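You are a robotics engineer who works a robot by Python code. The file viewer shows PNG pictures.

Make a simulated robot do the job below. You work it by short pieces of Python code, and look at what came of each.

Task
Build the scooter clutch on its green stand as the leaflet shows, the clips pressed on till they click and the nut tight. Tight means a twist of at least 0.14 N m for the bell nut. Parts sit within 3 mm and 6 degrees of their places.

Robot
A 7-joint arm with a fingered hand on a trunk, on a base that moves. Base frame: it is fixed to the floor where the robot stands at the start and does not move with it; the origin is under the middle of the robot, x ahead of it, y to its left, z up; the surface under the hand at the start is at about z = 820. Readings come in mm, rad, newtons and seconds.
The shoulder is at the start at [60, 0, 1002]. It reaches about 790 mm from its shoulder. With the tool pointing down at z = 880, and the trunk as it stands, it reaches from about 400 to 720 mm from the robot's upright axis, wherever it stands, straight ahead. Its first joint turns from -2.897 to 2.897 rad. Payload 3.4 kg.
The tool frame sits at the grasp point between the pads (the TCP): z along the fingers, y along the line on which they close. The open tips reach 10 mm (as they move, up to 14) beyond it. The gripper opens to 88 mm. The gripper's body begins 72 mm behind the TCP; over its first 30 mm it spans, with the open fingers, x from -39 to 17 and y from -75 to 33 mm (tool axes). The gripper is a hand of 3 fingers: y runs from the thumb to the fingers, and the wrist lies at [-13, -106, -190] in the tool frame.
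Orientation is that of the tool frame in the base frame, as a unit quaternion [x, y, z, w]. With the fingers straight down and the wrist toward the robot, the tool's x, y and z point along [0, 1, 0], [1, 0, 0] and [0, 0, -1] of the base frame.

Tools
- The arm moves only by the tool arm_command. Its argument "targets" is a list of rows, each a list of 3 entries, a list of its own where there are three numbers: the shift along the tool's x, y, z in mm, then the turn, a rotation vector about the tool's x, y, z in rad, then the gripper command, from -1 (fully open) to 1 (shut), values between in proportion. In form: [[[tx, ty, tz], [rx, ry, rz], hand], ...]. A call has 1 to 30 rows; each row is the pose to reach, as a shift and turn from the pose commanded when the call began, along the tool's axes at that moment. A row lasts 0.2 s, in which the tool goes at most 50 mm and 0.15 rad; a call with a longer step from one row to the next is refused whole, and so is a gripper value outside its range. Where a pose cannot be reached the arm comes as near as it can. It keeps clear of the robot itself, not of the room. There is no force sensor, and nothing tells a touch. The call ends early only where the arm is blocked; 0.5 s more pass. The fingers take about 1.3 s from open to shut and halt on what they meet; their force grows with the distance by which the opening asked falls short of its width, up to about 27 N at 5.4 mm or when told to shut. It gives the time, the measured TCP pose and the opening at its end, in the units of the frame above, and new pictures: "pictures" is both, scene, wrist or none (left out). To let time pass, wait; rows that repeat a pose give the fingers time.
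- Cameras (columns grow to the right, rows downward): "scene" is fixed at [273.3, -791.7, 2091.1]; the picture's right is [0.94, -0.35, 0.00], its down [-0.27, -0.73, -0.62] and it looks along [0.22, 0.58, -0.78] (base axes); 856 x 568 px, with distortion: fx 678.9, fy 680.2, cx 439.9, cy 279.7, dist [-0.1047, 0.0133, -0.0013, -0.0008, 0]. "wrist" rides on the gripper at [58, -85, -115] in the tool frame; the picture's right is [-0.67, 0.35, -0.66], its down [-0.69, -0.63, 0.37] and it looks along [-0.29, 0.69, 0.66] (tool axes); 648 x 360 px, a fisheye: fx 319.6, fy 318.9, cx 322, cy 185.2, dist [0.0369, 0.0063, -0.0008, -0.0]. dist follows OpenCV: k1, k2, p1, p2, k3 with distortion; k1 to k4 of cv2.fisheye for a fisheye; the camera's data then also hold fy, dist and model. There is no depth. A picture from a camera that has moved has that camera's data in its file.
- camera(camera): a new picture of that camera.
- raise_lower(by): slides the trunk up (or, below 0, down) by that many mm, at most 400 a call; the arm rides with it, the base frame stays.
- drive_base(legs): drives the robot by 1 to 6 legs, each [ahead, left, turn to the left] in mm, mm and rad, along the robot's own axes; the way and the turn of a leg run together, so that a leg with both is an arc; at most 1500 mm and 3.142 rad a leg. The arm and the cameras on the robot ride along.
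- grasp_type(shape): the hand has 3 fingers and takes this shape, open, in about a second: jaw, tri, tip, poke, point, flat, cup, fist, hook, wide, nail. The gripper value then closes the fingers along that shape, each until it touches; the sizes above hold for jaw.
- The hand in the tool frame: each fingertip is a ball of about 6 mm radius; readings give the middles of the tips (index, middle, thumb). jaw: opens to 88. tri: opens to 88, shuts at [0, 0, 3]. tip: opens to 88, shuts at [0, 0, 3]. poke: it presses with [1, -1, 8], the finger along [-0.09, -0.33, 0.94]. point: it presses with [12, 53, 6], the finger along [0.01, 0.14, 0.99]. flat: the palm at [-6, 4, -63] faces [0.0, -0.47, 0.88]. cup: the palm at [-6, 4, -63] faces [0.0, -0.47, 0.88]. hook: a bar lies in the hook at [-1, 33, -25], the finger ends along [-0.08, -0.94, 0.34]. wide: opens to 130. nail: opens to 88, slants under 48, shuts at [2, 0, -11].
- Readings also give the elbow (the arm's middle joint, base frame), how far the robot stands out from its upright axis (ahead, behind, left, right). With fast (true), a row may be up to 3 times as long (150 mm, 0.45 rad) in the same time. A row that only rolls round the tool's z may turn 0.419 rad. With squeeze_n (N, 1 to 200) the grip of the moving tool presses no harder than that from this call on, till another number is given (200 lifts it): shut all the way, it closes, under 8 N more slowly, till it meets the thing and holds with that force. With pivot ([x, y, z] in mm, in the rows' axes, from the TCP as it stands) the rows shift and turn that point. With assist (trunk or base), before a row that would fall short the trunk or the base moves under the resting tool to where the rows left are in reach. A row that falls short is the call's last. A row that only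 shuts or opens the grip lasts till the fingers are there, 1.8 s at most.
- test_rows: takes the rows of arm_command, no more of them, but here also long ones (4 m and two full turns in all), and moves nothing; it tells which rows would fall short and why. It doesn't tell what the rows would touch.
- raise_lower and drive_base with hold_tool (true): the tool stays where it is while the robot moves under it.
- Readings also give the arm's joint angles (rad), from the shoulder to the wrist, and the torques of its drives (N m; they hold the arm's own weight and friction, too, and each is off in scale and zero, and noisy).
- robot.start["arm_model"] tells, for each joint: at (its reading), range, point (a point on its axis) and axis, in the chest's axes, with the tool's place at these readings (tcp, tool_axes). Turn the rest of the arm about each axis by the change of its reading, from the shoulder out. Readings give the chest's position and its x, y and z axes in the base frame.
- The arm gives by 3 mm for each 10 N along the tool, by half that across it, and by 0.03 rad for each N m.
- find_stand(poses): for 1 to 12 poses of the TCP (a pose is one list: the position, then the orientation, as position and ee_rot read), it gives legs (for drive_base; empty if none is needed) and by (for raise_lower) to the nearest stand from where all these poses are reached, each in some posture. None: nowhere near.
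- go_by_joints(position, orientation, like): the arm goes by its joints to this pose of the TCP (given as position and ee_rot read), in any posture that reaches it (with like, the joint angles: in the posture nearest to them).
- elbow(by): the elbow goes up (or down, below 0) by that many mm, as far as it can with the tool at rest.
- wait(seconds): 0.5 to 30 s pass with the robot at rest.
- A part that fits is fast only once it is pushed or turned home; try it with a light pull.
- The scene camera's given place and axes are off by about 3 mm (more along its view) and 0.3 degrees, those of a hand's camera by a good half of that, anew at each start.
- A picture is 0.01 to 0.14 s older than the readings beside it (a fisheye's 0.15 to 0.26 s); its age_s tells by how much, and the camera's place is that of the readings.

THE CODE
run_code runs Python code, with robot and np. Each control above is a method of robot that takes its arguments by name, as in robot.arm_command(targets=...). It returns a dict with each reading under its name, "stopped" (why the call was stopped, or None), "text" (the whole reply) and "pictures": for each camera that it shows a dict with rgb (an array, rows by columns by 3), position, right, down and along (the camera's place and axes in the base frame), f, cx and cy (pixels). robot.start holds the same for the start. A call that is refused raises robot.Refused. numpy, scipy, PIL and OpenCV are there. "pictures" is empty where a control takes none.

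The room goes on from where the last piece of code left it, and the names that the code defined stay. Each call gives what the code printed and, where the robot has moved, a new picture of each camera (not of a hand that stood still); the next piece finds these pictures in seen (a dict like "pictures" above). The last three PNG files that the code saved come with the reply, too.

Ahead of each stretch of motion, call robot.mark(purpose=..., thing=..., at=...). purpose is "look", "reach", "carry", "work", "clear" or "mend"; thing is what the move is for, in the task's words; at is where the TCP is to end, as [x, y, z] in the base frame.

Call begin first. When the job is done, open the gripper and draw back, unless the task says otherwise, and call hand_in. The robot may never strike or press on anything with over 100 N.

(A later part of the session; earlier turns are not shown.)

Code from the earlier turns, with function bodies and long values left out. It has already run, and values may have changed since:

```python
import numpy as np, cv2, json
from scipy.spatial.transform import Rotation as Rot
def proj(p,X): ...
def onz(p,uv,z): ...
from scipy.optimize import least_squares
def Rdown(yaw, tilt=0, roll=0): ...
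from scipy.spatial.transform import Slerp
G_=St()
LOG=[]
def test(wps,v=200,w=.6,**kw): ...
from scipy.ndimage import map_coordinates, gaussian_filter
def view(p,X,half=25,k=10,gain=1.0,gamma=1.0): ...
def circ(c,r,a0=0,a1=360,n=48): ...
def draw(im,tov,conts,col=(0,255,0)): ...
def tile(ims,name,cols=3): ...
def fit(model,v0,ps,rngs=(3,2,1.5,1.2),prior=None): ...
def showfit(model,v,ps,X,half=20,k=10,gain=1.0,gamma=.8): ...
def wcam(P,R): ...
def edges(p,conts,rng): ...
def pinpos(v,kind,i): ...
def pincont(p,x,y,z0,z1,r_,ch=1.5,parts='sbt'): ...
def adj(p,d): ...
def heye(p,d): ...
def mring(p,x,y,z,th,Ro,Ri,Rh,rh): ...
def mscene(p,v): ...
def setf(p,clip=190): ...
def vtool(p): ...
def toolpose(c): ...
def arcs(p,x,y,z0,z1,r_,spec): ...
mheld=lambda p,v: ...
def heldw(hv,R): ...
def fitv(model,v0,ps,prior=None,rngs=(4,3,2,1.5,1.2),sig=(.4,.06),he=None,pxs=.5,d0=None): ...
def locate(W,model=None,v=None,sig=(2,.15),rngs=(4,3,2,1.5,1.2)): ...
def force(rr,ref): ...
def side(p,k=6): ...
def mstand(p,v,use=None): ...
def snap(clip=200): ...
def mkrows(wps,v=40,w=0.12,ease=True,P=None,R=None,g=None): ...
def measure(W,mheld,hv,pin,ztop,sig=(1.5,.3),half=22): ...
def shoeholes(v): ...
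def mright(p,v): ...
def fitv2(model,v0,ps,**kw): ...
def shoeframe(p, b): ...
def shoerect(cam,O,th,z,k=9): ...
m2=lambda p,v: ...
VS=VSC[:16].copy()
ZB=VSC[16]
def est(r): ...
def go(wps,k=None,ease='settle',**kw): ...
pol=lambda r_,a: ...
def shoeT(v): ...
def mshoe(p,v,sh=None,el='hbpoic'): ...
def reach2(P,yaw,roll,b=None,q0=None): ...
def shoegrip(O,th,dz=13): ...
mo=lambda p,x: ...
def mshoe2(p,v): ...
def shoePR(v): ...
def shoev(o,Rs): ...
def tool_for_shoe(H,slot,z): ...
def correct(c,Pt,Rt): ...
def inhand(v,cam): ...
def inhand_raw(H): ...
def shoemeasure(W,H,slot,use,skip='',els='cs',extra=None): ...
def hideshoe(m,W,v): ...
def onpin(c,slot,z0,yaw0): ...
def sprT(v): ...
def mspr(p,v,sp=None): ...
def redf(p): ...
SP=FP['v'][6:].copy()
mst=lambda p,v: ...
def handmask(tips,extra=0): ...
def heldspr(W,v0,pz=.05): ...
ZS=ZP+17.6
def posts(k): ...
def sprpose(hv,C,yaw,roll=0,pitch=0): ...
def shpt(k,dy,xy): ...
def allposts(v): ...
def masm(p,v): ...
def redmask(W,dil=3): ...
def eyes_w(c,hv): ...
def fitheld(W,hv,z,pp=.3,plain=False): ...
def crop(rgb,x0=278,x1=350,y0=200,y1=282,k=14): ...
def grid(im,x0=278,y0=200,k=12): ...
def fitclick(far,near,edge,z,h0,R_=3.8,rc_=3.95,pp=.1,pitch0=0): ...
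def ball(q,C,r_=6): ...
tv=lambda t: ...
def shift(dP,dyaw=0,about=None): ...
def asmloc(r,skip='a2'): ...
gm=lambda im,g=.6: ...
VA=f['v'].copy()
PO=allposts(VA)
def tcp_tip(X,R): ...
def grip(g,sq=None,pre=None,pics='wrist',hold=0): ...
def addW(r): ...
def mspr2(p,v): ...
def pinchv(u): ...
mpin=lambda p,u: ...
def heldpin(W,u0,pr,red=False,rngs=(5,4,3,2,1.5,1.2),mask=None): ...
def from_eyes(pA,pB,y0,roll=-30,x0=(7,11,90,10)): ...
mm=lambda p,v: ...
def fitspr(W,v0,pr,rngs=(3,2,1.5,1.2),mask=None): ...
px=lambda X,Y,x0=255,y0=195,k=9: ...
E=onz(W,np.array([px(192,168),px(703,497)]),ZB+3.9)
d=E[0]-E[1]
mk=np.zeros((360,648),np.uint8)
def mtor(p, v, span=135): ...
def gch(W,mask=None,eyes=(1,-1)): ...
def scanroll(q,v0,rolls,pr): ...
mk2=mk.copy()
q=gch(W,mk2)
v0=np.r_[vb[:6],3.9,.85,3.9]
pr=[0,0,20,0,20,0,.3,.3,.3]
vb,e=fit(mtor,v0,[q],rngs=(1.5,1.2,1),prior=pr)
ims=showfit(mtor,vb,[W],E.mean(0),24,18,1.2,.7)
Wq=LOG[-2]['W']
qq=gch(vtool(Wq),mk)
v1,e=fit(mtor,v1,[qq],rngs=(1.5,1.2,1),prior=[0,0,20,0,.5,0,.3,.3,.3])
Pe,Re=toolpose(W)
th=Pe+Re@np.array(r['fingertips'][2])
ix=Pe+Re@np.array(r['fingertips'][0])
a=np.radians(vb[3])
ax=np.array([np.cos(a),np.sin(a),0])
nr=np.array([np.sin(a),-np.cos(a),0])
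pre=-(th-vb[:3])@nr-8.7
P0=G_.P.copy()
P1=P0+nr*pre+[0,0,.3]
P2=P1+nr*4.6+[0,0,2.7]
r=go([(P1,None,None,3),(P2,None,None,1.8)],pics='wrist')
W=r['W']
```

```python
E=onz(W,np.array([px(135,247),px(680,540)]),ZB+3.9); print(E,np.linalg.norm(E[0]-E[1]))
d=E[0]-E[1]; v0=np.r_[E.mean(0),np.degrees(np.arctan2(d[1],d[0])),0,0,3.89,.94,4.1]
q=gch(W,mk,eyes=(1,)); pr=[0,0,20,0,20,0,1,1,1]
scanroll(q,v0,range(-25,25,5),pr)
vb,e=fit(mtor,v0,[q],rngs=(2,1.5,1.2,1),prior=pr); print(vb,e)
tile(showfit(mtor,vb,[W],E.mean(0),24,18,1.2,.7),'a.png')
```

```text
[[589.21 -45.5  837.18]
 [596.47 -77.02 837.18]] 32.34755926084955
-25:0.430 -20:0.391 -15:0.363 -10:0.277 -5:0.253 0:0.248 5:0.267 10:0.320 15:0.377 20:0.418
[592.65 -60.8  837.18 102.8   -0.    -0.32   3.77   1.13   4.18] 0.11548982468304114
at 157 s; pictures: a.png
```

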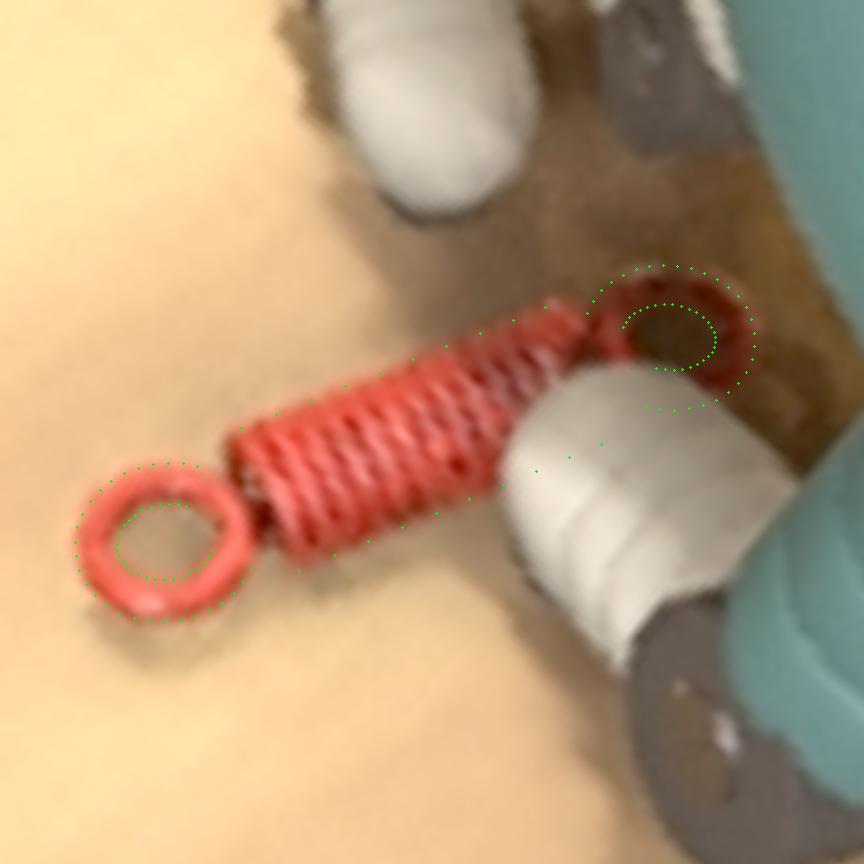

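```python
TIP=np.array([2.2,-1.2,-11.5])
Gp=sprT(vb[:6])[0]([-9,0,0]); Rg=Rdown(vb[3]-90,0,15); Pg=tcp_tip([Gp[0],Gp[1],ZB+5.5],Rg); P1,R1=correct(W,Pg,Rg); print(Pg,P1-G_.P)
robot.mark(purpose='mend',thing='spring',at=Pg.tolist())
r=go([(P1,R1,None)],v=3,w=.07,pics='wrist'); W=r['W']; print(Pg-toolpose(W)[0])
q=gch(W,mk,eyes=(1,)); v2,e=fit(mtor,vb,[q],rngs=(3,2,1.5,1.2,1),prior=pr); print(v2,e)
Pe,Re=toolpose(W); Rs=sprT(v2[:6])[1]
for t in (0,2): print(Rs.T@(Pe+Re@np.array(r['fingertips'][t])-v2[:3]))
tile(showfit(mtor,v2,[W],v2[:3],24,18,1.2,.7),'a.png')
```

```text
[595.62 -68.48 827.11] [-2.56 -1.87 -2.89]
t 158.5 aim [596.47 -69.13 827.29] est-aim [ 1.04 -0.04 -0.93] rerr [0.01 0.07 0.13] gap 17.7 None
   tips [[2.2, 14.3, -9.7], [-7.4, -2.8, -40.2], [1.6, -15.0, -12.0]] q [-0.599, 0.414, -1.044, 2.342, 1.766, 0.641, -1.6] tau [0.08, -5.85, -3.08, -3.31, 0.15, 0.1, -0.05]
[-1.89  0.69  0.75]
[592.47 -60.9  837.18 102.93  -0.     0.08   3.81   1.04   4.07] 0.1315142769163946
[ -9.56 -17.37  -0.87]
[-10.76  11.93   1.18]
at 159 s; pictures: scene, wrist, a.png
```

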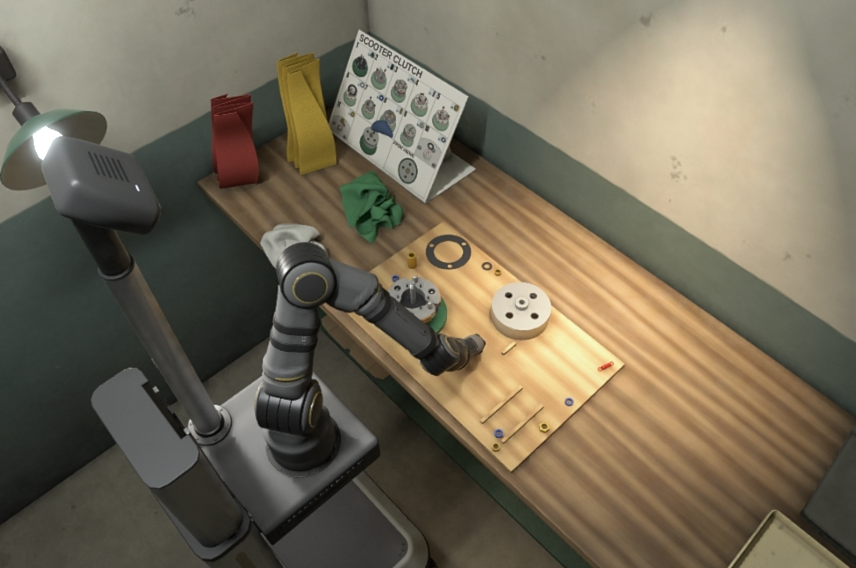

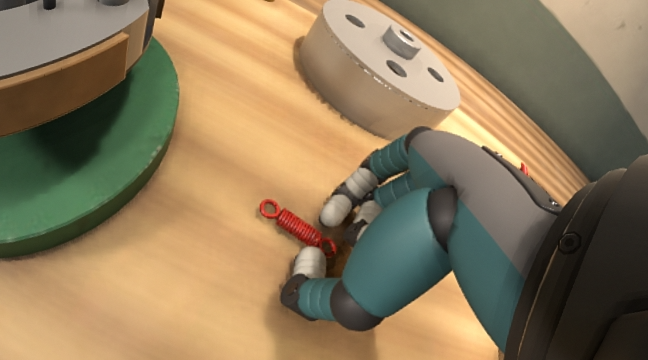

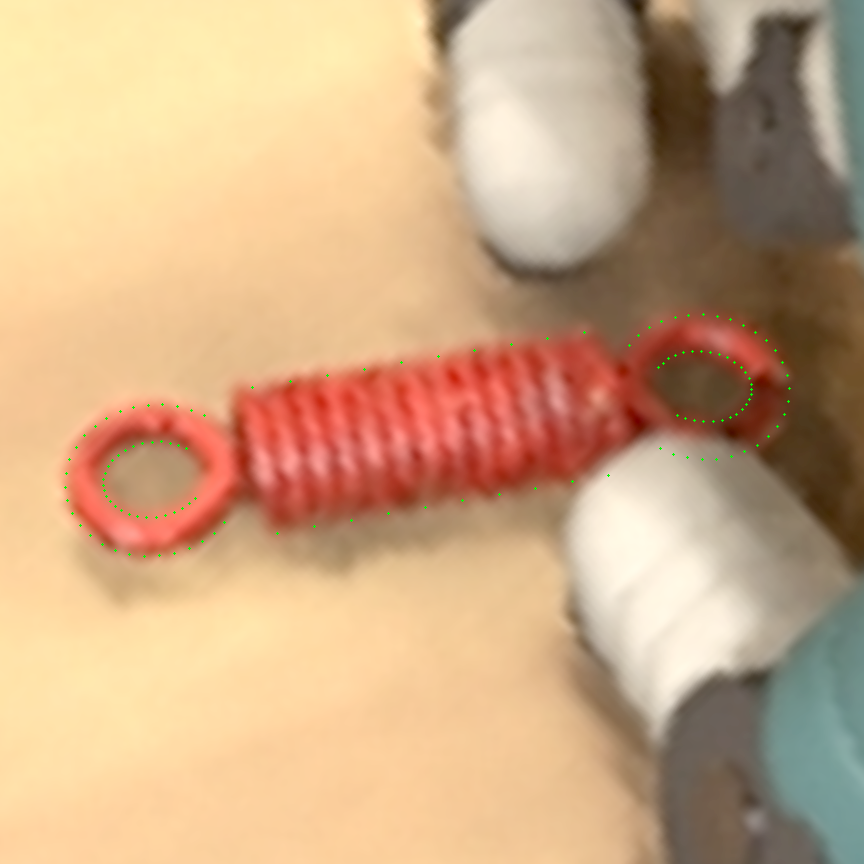

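```python
r=grip(1,3,pre=[-1.95,.5,.6]); W=r['W']; a=W['rgb']; Pe0,Re0=toolpose(W)
q=gch(W,mk,eyes=(1,)); v2,e=fit(mtor,v2,[q],rngs=(3,2,1.5,1.2,1),prior=[0,0,20,0,.3,0,1,1,1]); print(v2,e); ims=showfit(mtor,v2,[W],v2[:3],24,18,1.2,.7)
r=go([(G_.P+[0,0,14],None,1)],v=6,pics='wrist'); W=r['W']
tile([gm(crop(a,255,360,195,275,9)),gm(crop(W['rgb'],255,360,195,275,9))],'a.png'); tile(ims,'b.png')
```

```text
t 159.5 gap 5.1 tips [[2.3, 7.3, -10.1], [-7.4, -2.8, -40.2], [1.9, -11.9, -11.1]] None
[592.31 -60.7  837.18 104.71  -0.45  -4.49   3.83   0.97   4.07] 0.1943448612129679
t 161.1 aim [594.94 -68.65 841.52] est-aim [-0.08  0.37 -0.71] rerr [0.01 0.04 0.08] gap 4.9 None
   tips [[2.6, 5.8, -10.5], [-6.0, -2.3, -44.1], [2.1, -12.0, -12.0]] q [-0.644, 0.333, -1.084, 2.351, 1.669, 0.588, -1.532] tau [-0.6, -6.2, -2.71, -3.33, 0.31, 0.02, -0.04]
at 161 s; pictures: scene, wrist, a.png, b.png
```

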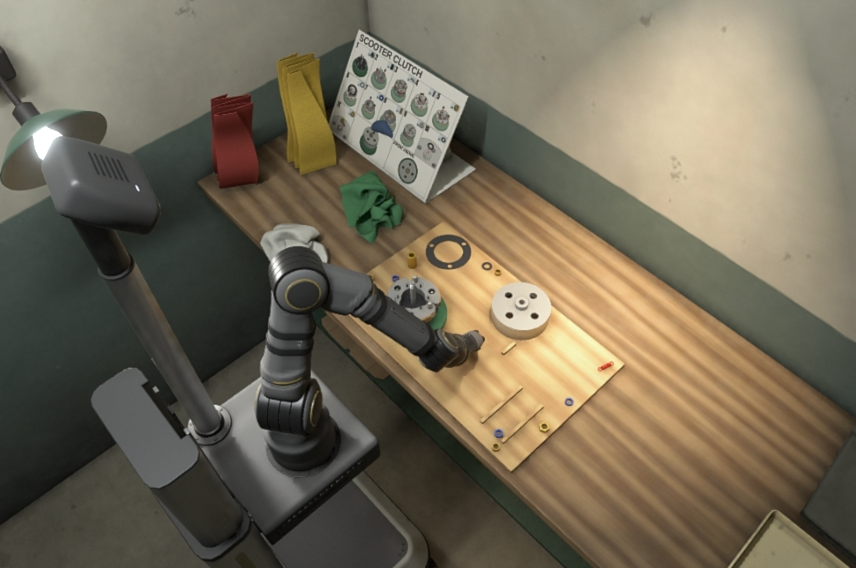

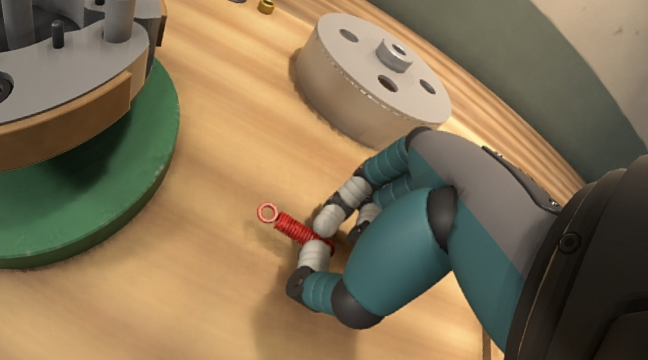

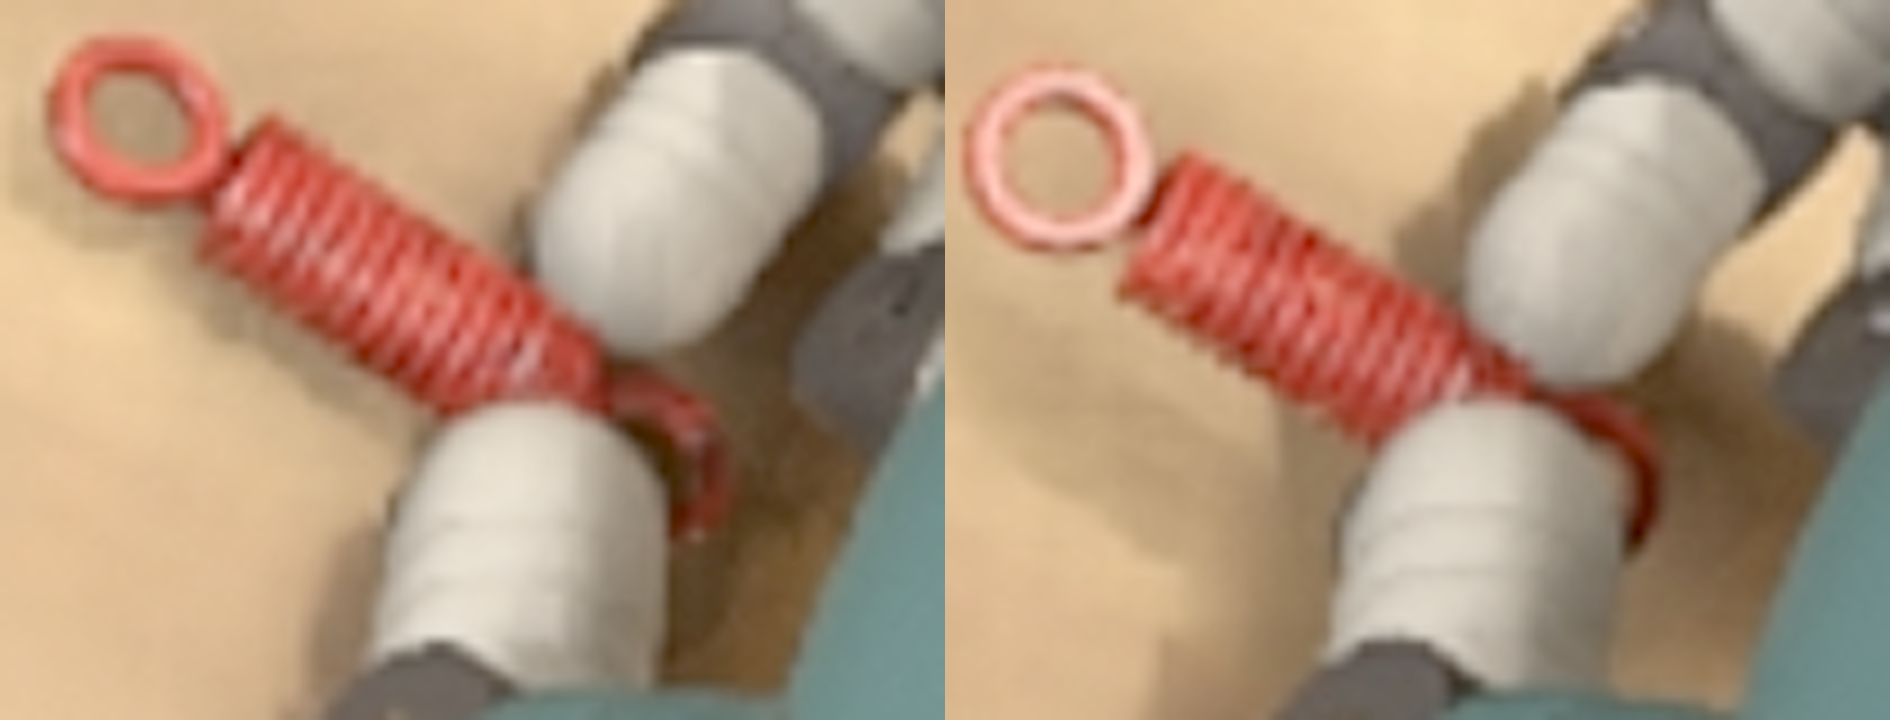

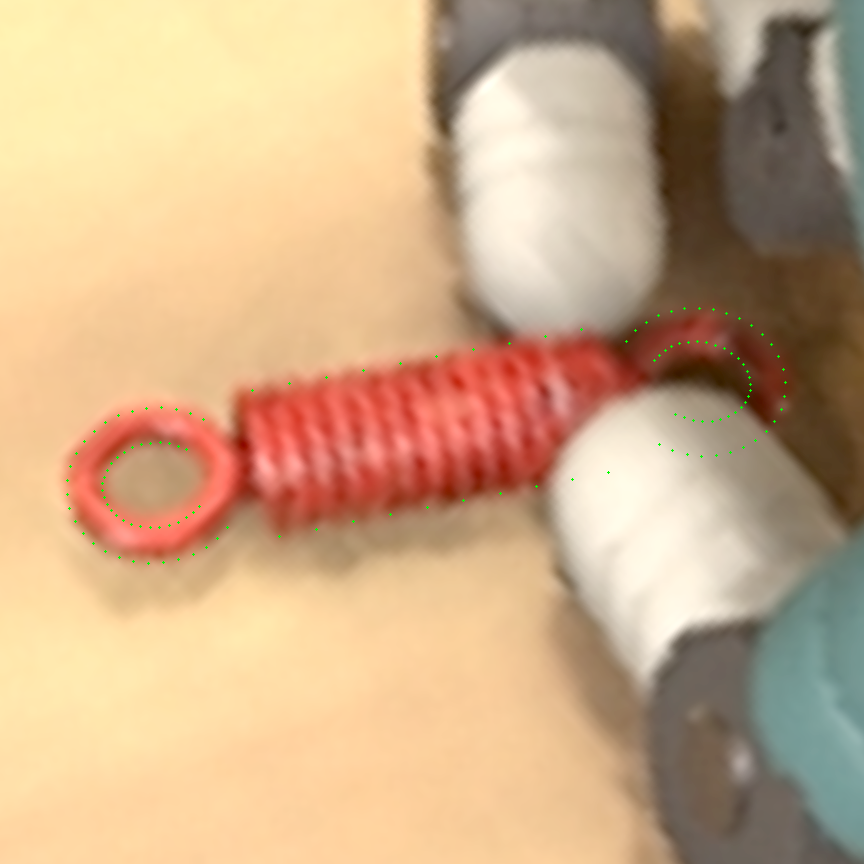

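```python
mkp=np.zeros((360,648),np.uint8); cv2.circle(mkp,(314,255),18,1,-1); cv2.circle(mkp,(325,223),14,1,-1)
mpt=lambda p,u: mtor(p,np.r_[pinchv(u),u[6:]])
def heldneck(W,u0,pr=(0,20,0,0,0,0,2,2,2),rngs=(3,2,1.5,1.2,1),eyes=(1,-1),mask=None):
    q=gch(vtool(W),mkp if mask is None else mask,eyes); u,e=fit(mpt,u0,[q],rngs=rngs,prior=list(pr)); return u,e,q
ims=[]
for y0 in (-2,-3,-4):
    u0=np.r_[from_eyes(px(115,157),px(625,478),y0,-25,(9,10,92,20)),3.83,.97,4.07]; print(u0)
    u,e,q=heldneck(W,u0,pr=(0,20,0,.2,.2,0,2,2,2)); print('  ',u,e); ims+=showfit(mpt,u,[q],(-2,10,8),22,14,1.2,.7)
tile(ims,'a.png')
Rs=sprT(v2[:6])[1]; print('as picked, vtool: centre',np.array([[0,1,0],[1,0,0],[0,0,-1]])@Re0.T@(v2[:3]-Pe0),'eyeA',np.array([[0,1,0],[1,0,0],[0,0,-1]])@Re0.T@(sprT(v2[:6])[0]([SP[0],0,0])-Pe0))
```

```text
[  8.9   -2.     7.09  93.72  12.38 -25.     3.83   0.97   4.07]
   [ 8.66 -2.    6.08 94.21 10.93 -4.57  4.12  0.    4.2 ] 0.03810953960201906
[  9.55  -3.     8.6   96.14   8.8  -25.     3.83   0.97   4.07]
   [ 9.17 -3.    7.66 95.1   9.74 -3.67  4.08  0.    4.12] 0.0469721034837976
[ 10.25  -4.    10.1   97.94   6.09 -25.     3.83   0.97   4.07]
   [ 9.84 -4.    9.19 96.7   7.37 -4.01  3.98  0.    4.05] 0.05132307906443159
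as picked, vtool: centre [-1.4  11.22  6.66] eyeA [-1.88 26.29  2.76]
at 161 s; pictures: a.png
```

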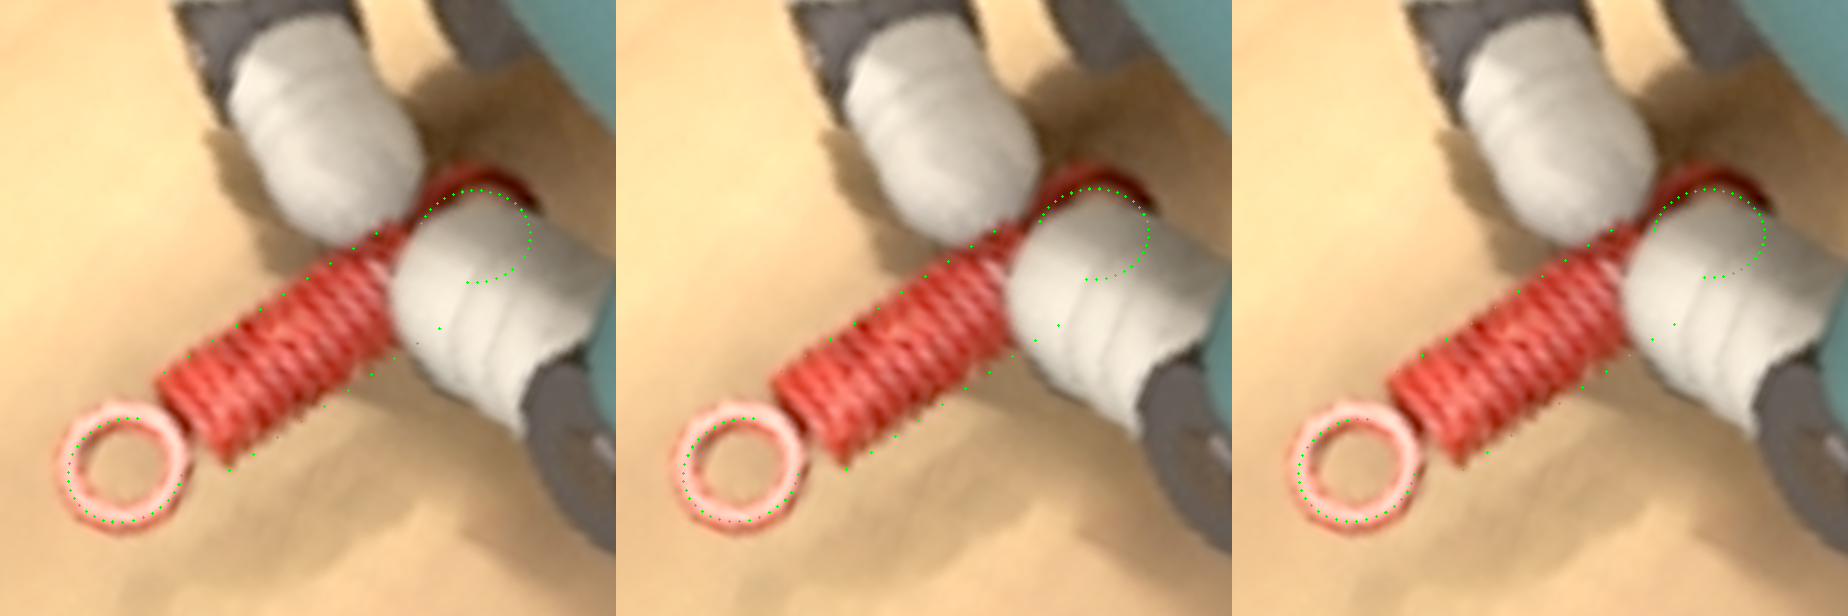

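```python
def chrom(W,mask=None,eyes=(1,-1)):
    q=dict(W); f=W['rgb'].astype(float); s=f.sum(2)/3+20
    q['_f']=gaussian_filter(np.stack([np.clip((f[...,0]-f[...,1])/s,-1,.45)*130,(f[...,1]-f[...,2])/s*330,0*s],2),(.3,.3,0)); q['eyes']=eyes
    if mask is not None: q['mask']=mask
    return q
def ridge(W,v,feat,span=150):
    # centre line of eye A by the centroid of a feature across the wire
    T,R=sprT(v[:6]); a=np.radians(np.linspace(-span,span,40)); ce=proj(W,T([SP[0],0,0]))[0]; uv=proj(W,T(np.c_[SP[0]+3.85*np.cos(a),3.85*np.sin(a),0*a]))
    n=np.gradient(uv,axis=0); n=np.c_[-n[:,1],n[:,0]]; n/=np.linalg.norm(n,axis=1)[:,None]; ts=np.arange(-4,4.01,.2); S_=uv[:,None]+ts[None,:,None]*n[:,None]
    p=map_coordinates(feat,[S_[...,1],S_[...,0]],order=1); base=np.linspace(p[:,0],p[:,-1],len(ts)).T; p=p-base; p=np.maximum(p-.4*p.max(1)[:,None],0)
    return uv+((p*ts).sum(1)/(p.sum(1)+1e-9))[:,None]*n,n
def ringfit(W,v,feat,free=(0,1,5),it=4):
    v=np.array(v[:6],float); a=np.radians(np.linspace(-150,150,40)); Rr=3.85
    for i in range(it):
        E_,n=ridge(W,v,feat)
        def ff(x):
            w=v.copy(); w[list(free)]=x[:-1]; return ((proj(W,sprT(w)[0](np.c_[SP[0]+x[-1]*np.cos(a),x[-1]*np.sin(a),0*a]))-E_)*n).sum(1)
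        o=least_squares(ff,np.r_[v[list(free)],Rr],loss='soft_l1',f_scale=.3); v[list(free)]=o.x[:-1]; Rr=o.x[-1]
    return v,Rr,np.sqrt(np.mean(o.fun**2))
gb=lambda W:(lambda f:-(f[...,1]-f[...,2])/(f.sum(2)/3+20))(W['rgb'].astype(float))
q=vtool(W)
for r0 in (-10,-25,-45):
    print(ringfit(q,pinchv([9.5,-3,8.6,96,9,r0]),gb(W)))
for j in (-3,-4,-6):
    Wq=LOG[j]['W']; print(j,ringfit(Wq,(v2 if j!=-4 else vb) if j!=-6 else [586.67,-62.27,837.18,97.83,0,-45],gb(Wq)))
tile([np.repeat(np.clip((crop((gb(W)*400+150).clip(0,255).astype(np.uint8),255,360,195,275,9))[...,None],0,255),3,2)],'a.png')
```

```text
(array([ -3.97,  11.49,   7.11,  96.  ,   9.  , -21.93]), np.float64(3.686723942031208), np.float64(0.11488320556613867))
(array([ -3.97,  11.49,   7.11,  96.  ,   9.  , -21.94]), np.float64(3.6866589887078764), np.float64(0.11487356040702838))
(array([ -3.97,  11.49,   7.11,  96.  ,   9.  , -21.95]), np.float64(3.6866396205673797), np.float64(0.11487141897650678))
-3 (array([593.12, -60.58, 837.18, 104.71,  -0.45,  -5.83]), np.float64(3.588939467282815), np.float64(0.15594658298645195))
-4 (array([592.82, -60.76, 837.18, 102.8 ,  -0.  ,  -2.37]), np.float64(3.7269544434550888), np.float64(0.1625071726032909))
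-6 (array([587.67, -61.9 , 837.18,  97.83,   0.  , -25.87]), np.float64(3.7553704587514223), np.float64(0.058588991853597526))
at 161 s; pictures: a.png
```

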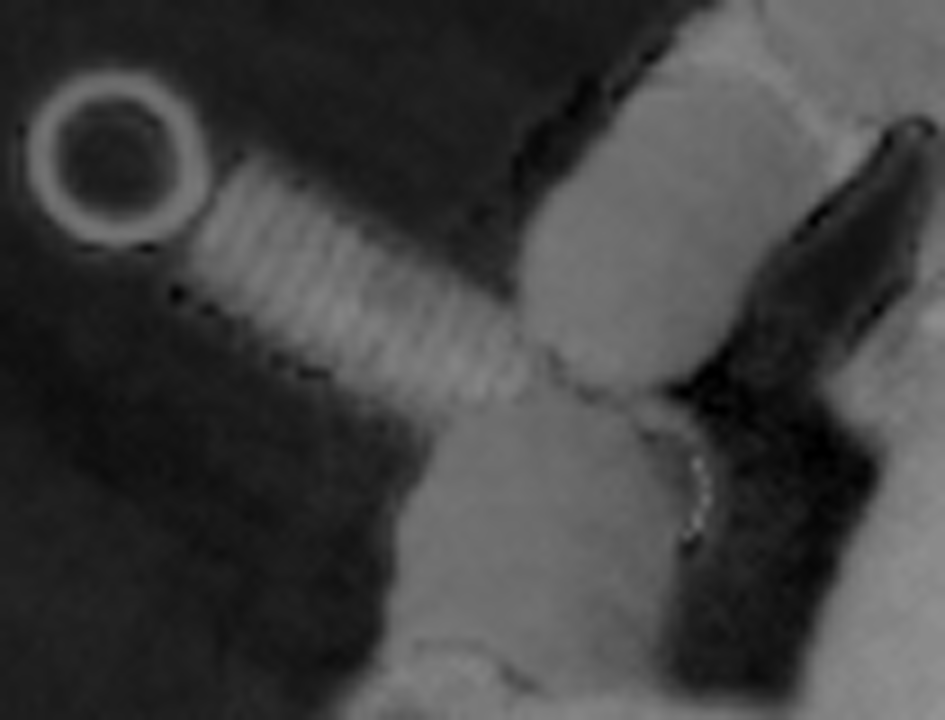

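```python
QV=wcam(np.zeros(3),Rdown(0))
def neckpose(pA,zA,pin,roll):
    A=onz(QV,np.array([pA]),zA)[0]; d=A-np.array(pin); L=np.linalg.norm(d); d/=L
    return np.r_[A-d*SP[0],np.degrees(np.arctan2(d[1],d[0])),-np.degrees(np.arcsin(d[2])),roll],L-SP[0]
vA,_,_=ringfit(q,pinchv([9.5,-3,8.6,96,9,-22]),gb(W)); pA=proj(QV,sprT(vA)[0]([SP[0],0,0]))[0]; print(pA)
for zA in (1,2.5,4): print(neckpose(pA,zA,(-3,2.2,8.8),-22))
hv,s_=neckpose(pA,2.5,(-3,2.2,8.8),-22)
tg=np.array([PO[2][1],PO[1][0]]); C=tg.mean(0); d=tg[1]-tg[0]; yw=np.degrees(np.arctan2(d[1],d[0])); ZT=VA[0]+VA[4]
Pt,Rt=sprpose(hv,[*C,ZT+7],yw,-3,-2); print(Pt,Rt)
wps=[([585,-62,895],None,1,28),([545,-5,940],Slerp([0,1],Rot.from_matrix([G_.R,Rt]))(.6).as_matrix(),1,32),(Pt+[2,-14,30],Rt,1,28),(Pt+[0,-1.5,14],Rt,1,16),(Pt+[0,-1.5,0],Rt,1,10)]
print(test(wps))
robot.mark(purpose='carry',thing='spring',at=Pt.tolist())
Wp=W; r=go(wps,pics='both'); W=r['W']; c=asmloc(r,'b2a2p2h2'); E=eyes_w(c,hv); print('post-eye',(tg-E[:,:2]).ravel(),'over',E[:,2]-ZT)
tile([gm(crop(Wp['rgb'],245,360,185,275,8)),gm(crop(W['rgb'],245,360,185,275,8))],'a.png')
tile([view(c,(*C,ZS+8),35,14,1.3,.7)[0]]+showfit(masm,VA,[c],(*VS[:2],ZS+10),70,7,1.2,.7),'b.png')
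```

```text
[267.42 212.02]
(array([ -2.97,  10.95,   5.9 ,  89.8 ,  18.34, -22.  ]), np.float64(9.223219621105265))
(array([ -3.37,  11.12,   6.46,  92.4 ,  14.72, -22.  ]), np.float64(9.22851673780831))
(array([ -3.79,  11.37,   7.  ,  94.89,  11.09, -22.  ]), np.float64(9.37909346604346))
[501.89  55.27 905.69] [[ 0.01  0.94 -0.35]
 [ 0.97  0.08  0.25]
 [ 0.26 -0.34 -0.91]]
every row is in reach
fingertips at the last pose, as now bent (base frame): [[511.0, 55.0, 913.0], [514.0, 36.0, 944.0], [496.0, 52.0, 921.0]]
t 163.9 aim [501.89  53.77 905.69] est-aim [-0.69  0.    0.37] rerr [-0.22 -0.03 -0.17] gap 4.5 None
   tips [[2.8, 5.1, -10.5], [-6.0, -2.3, -44.1], [2.1, -12.0, -12.0]] q [-0.506, -0.089, -0.38, 2.276, 0.061, 0.567, 0.522] tau [-0.15, -5.43, -0.35, -4.35, 0.1, -0.31, -0.06]
loc [-0.12  1.82  1.44  0.08 -0.17 -0.04] [0.21] [501.5   55.78 907.58]
post-eye [ 0.55 -1.33  0.24  0.23] over [8.38 9.34]
at 164 s; pictures: scene, wrist, a.png, b.png
```

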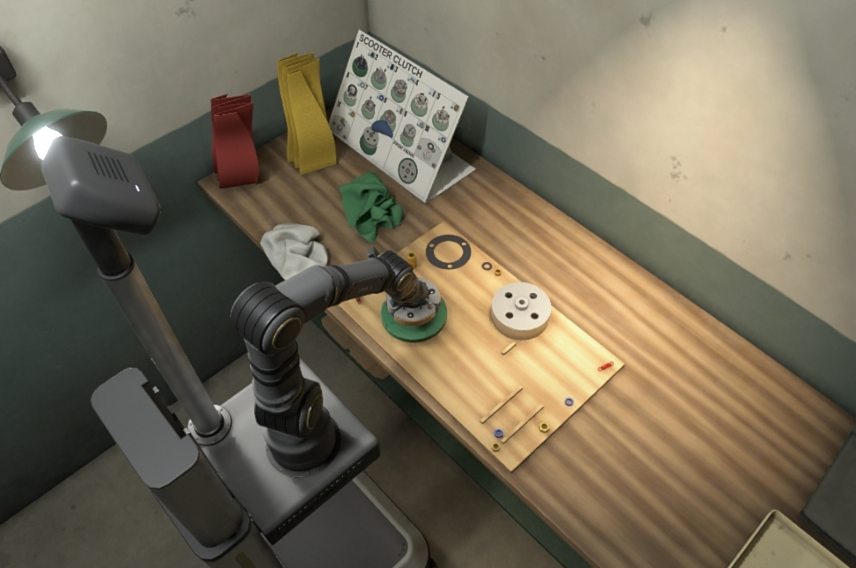

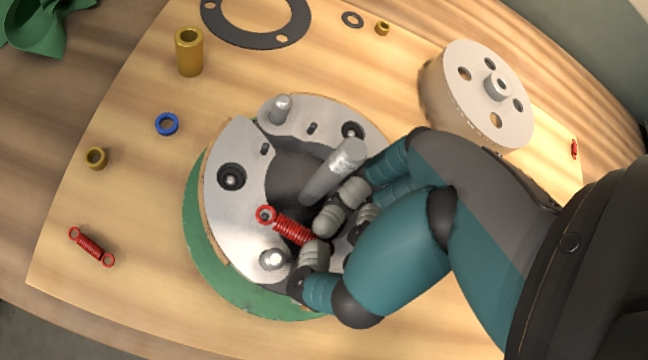

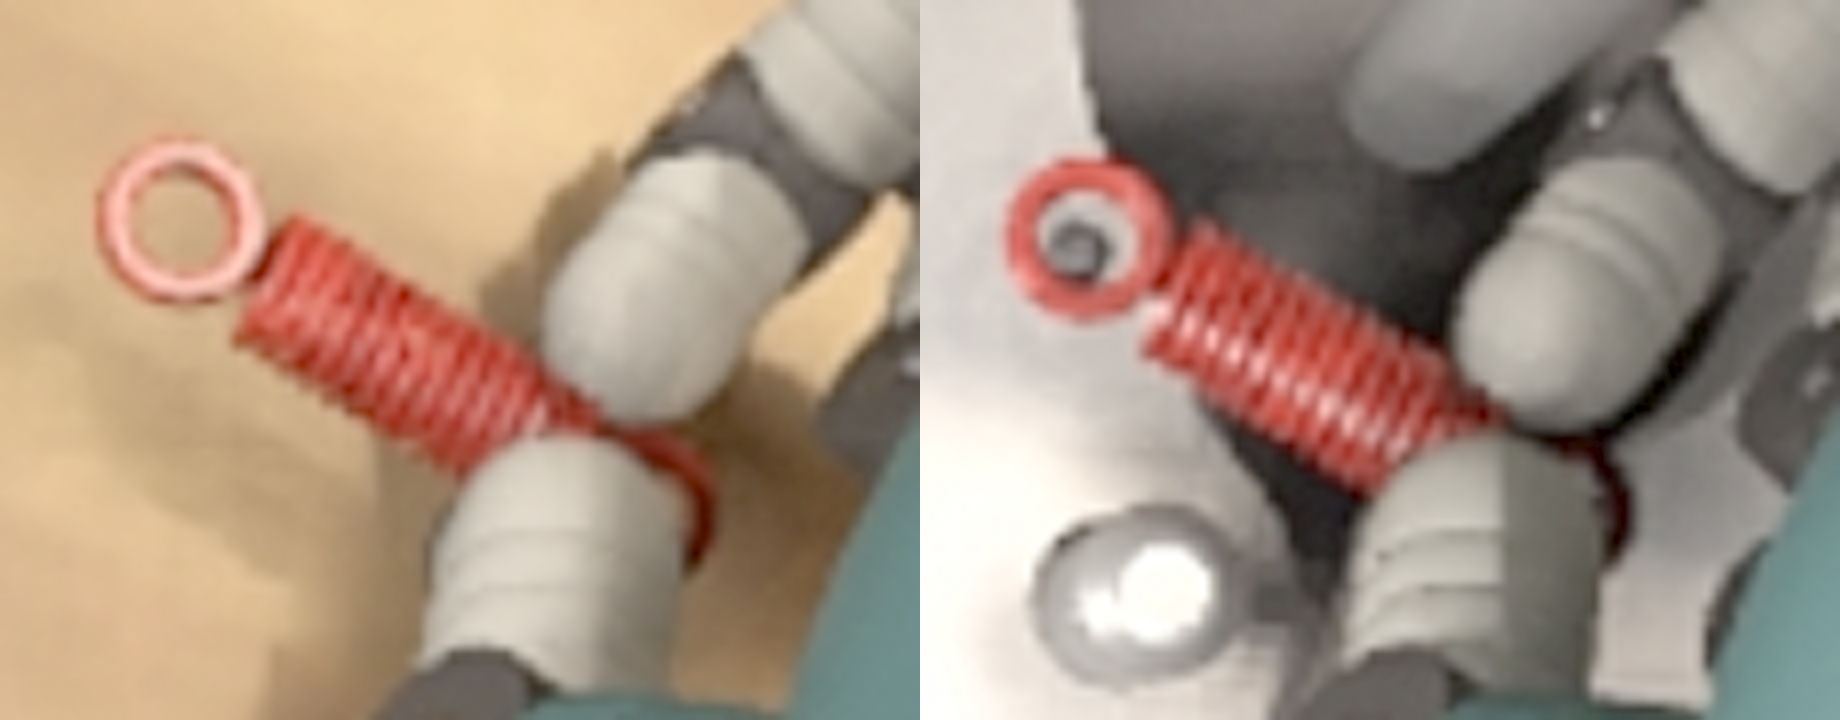

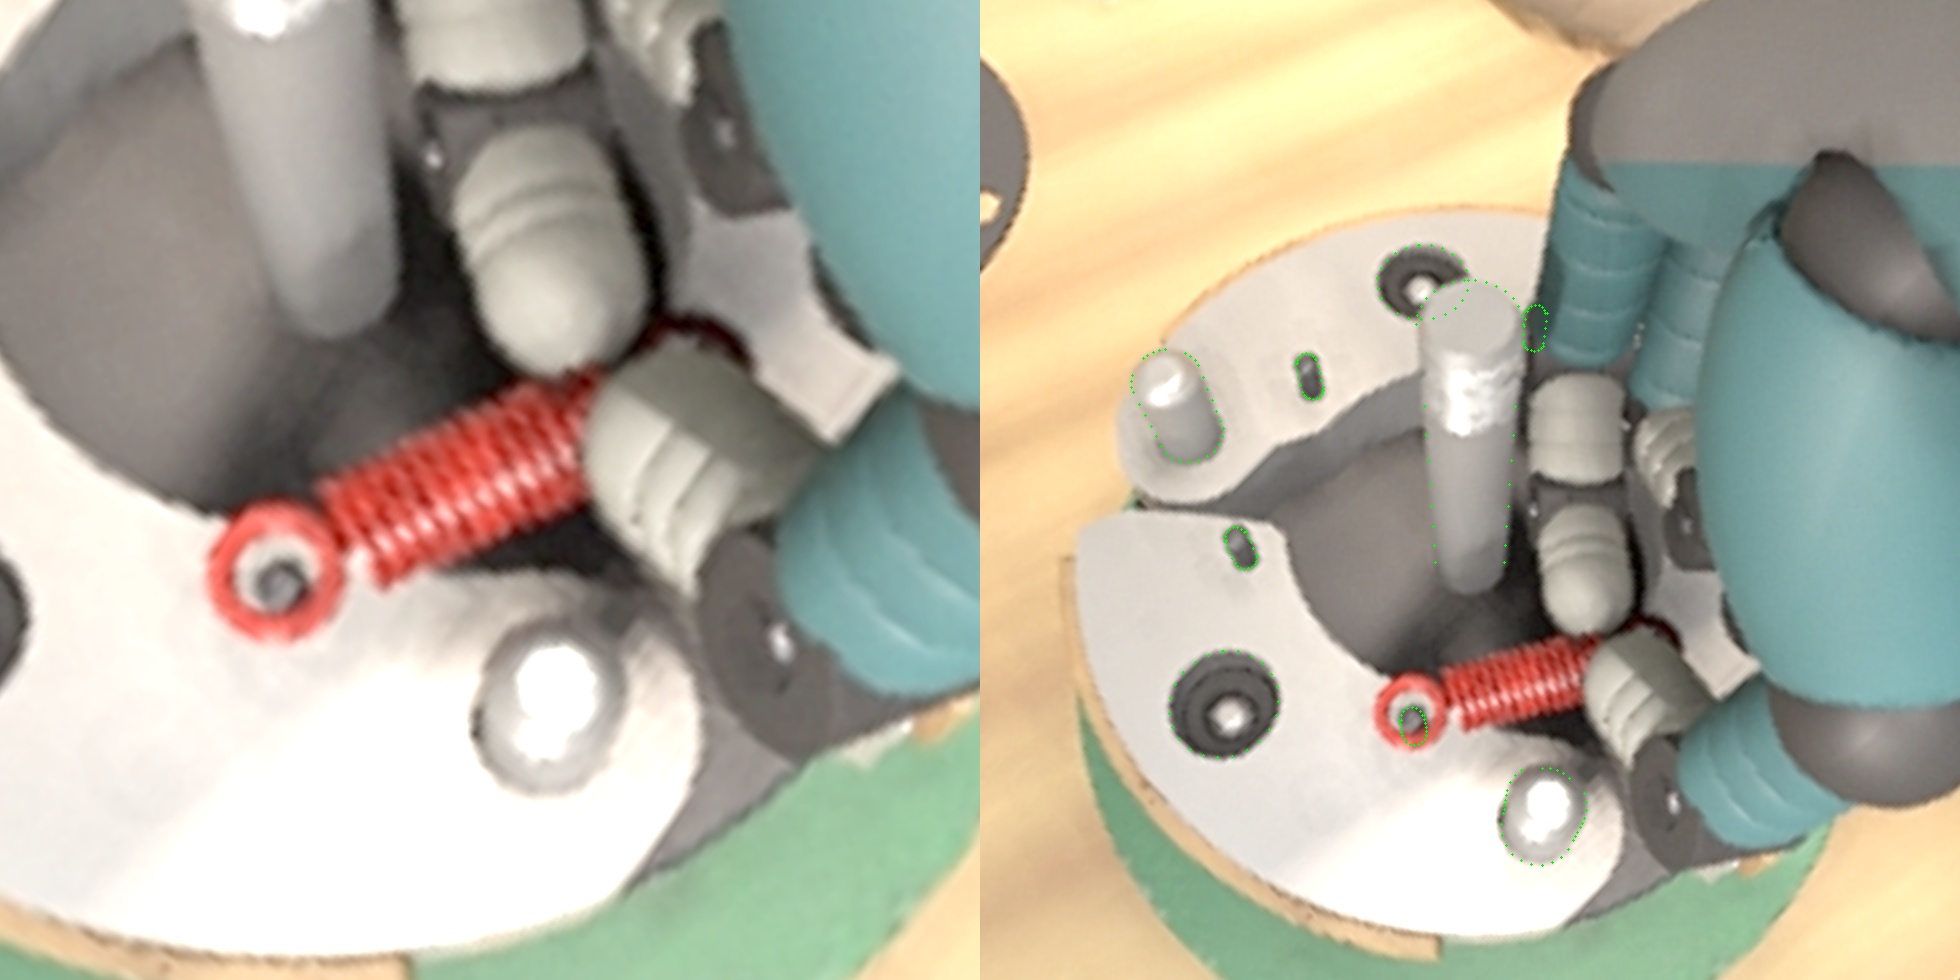

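```python
rg=lambda W:(lambda f:np.clip((f[...,0]-f[...,1])/(f.sum(2)/3+20),-1,1))(W['rgb'].astype(float))
def nearfit(W,hv,mask):
    q=gch(vtool(W),mask); v,e=fit(mtor,np.r_[hv,3.8,1.0,4.05],[q],rngs=(3,2,1.5,1.2,1),prior=[0,0,20,0,20,.3,5,2,2]); return v,e,q
mkp=np.zeros((360,648),np.uint8); cv2.circle(mkp,(314,255),17,1,-1); cv2.circle(mkp,(323,224),15,1,-1)
v,e,q=nearfit(W,hv,mkp); print(v,e,ringfit(vtool(W),v,rg(W)))
for dz in (0,-1.5):
    h=v.copy(); cp=QV['position']; h[:3]=cp+(h[:3]-cp)*(h[2]+dz-cp[2])/(h[2]-cp[2]); E=eyes_w(c,h[:6]); print(dz,'post-eye',(tg-E[:,:2]).ravel(),'over',E[:,2]-ZT)
tile(showfit(mtor,v,[q],v[:3],24,20,1.3,.6),'a.png')
```

```text
[ -4.34  11.37   6.46  95.34  14.72 -20.51   3.61   0.95   4.12] 0.08271525803646472 (array([ -4.04,  11.21,   6.46,  95.34,  14.72, -51.58]), np.float64(3.7875622067581007), np.float64(0.24123305631576974))
0 post-eye [ 0.72 -1.61  1.87  0.18] over [8.52 9.97]
-1.5 post-eye [ 0.19 -1.43  1.34  0.35] over [6.62 8.07]
at 164 s; pictures: a.png
```

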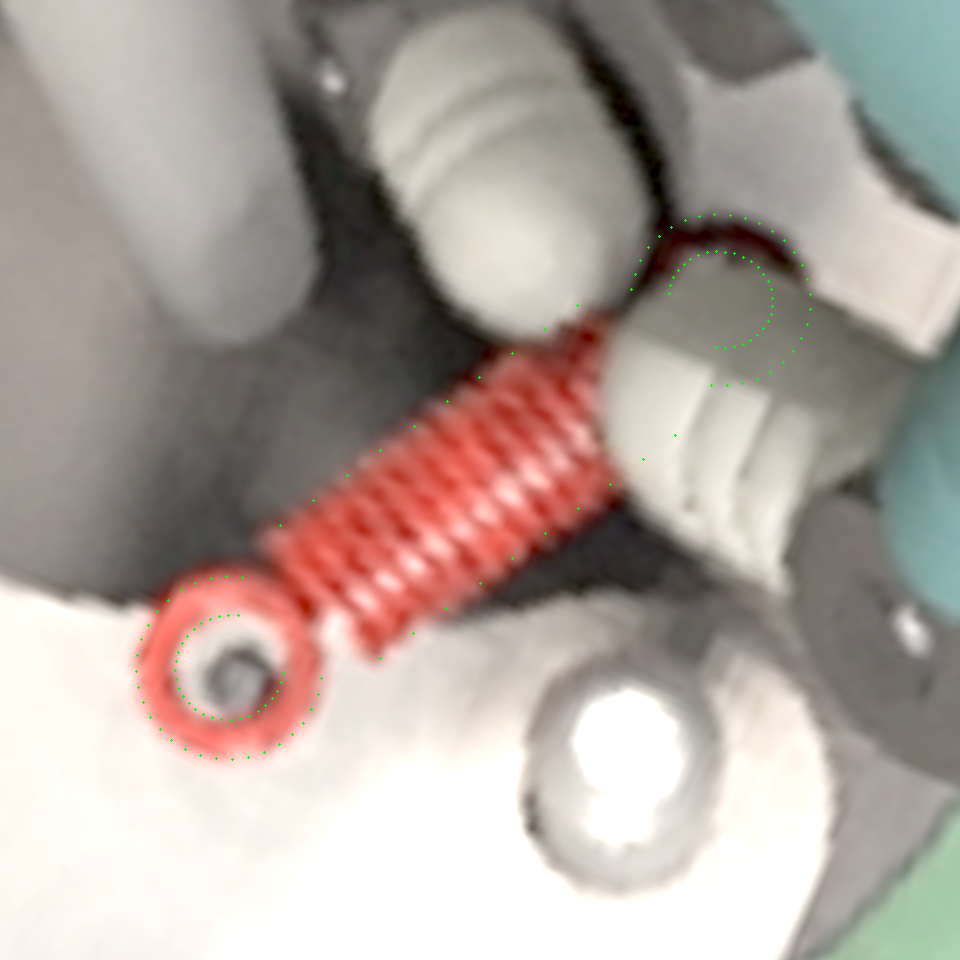

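```python
hv=v[:6].copy(); hv[:3]=cp+(hv[:3]-cp)*(hv[2]-.8-cp[2])/(hv[2]-cp[2]); ref=r
P1,R1=shift([1.05,-.8,-6.8],-1.8,G_.P+heldw(hv,G_.R))
Wp=W; r=go([(P1+[0,0,3.5],R1,1,3.5),(P1,R1,1,3)],pics='wrist'); W=r['W']; c=asmloc(r,'b2a2p2h2a1')
v,e,q=nearfit(W,hv,mkp); E=eyes_w(c,v[:6]); print(v,e,'post-eye',(tg-E[:,:2]).ravel(),'over',E[:,2]-ZT,force(r,ref))
tile([gm(crop(Wp['rgb'],245,360,185,275,8)),gm(crop(W['rgb'],245,360,185,275,8))],'a.png')
im,tov,_=view(c,(*C,ZS+8),30,16,1.3,.6); draw(im,tov,[circ((*p,ZT),1.7,0,360,16) for p in tg]); tile([im]+showfit(mtor,v,[q],v[:3],24,20,1.3,.6),'b.png')
```

```text
t 165.3 aim [502.18  52.93 899.15] est-aim [ 1.19 -0.87  2.13] rerr [ 0.14 -0.45  0.08] gap 5.0 None
   tips [[2.8, 5.1, -10.5], [-7.9, -2.9, -44.9], [2.1, -12.0, -12.0]] q [-0.501, -0.082, -0.379, 2.288, 0.054, 0.541, 0.553] tau [0.27, -2.6, -0.92, -1.54, -0.14, 0.16, -0.09]
loc [-0.26  1.83  0.81  0.1  -0.19 -0.02] [0.19] [503.58  54.12 902.18]
[ -3.4   11.21   5.66  93.05  14.72 -20.34   3.73   0.97   4.03] 0.08976828534985107 post-eye [-1.14  0.09 -2.    1.6 ] over [2.2 3.4] [-0.65  0.2   8.5 ]
at 165 s; pictures: scene, wrist, a.png, b.png
```

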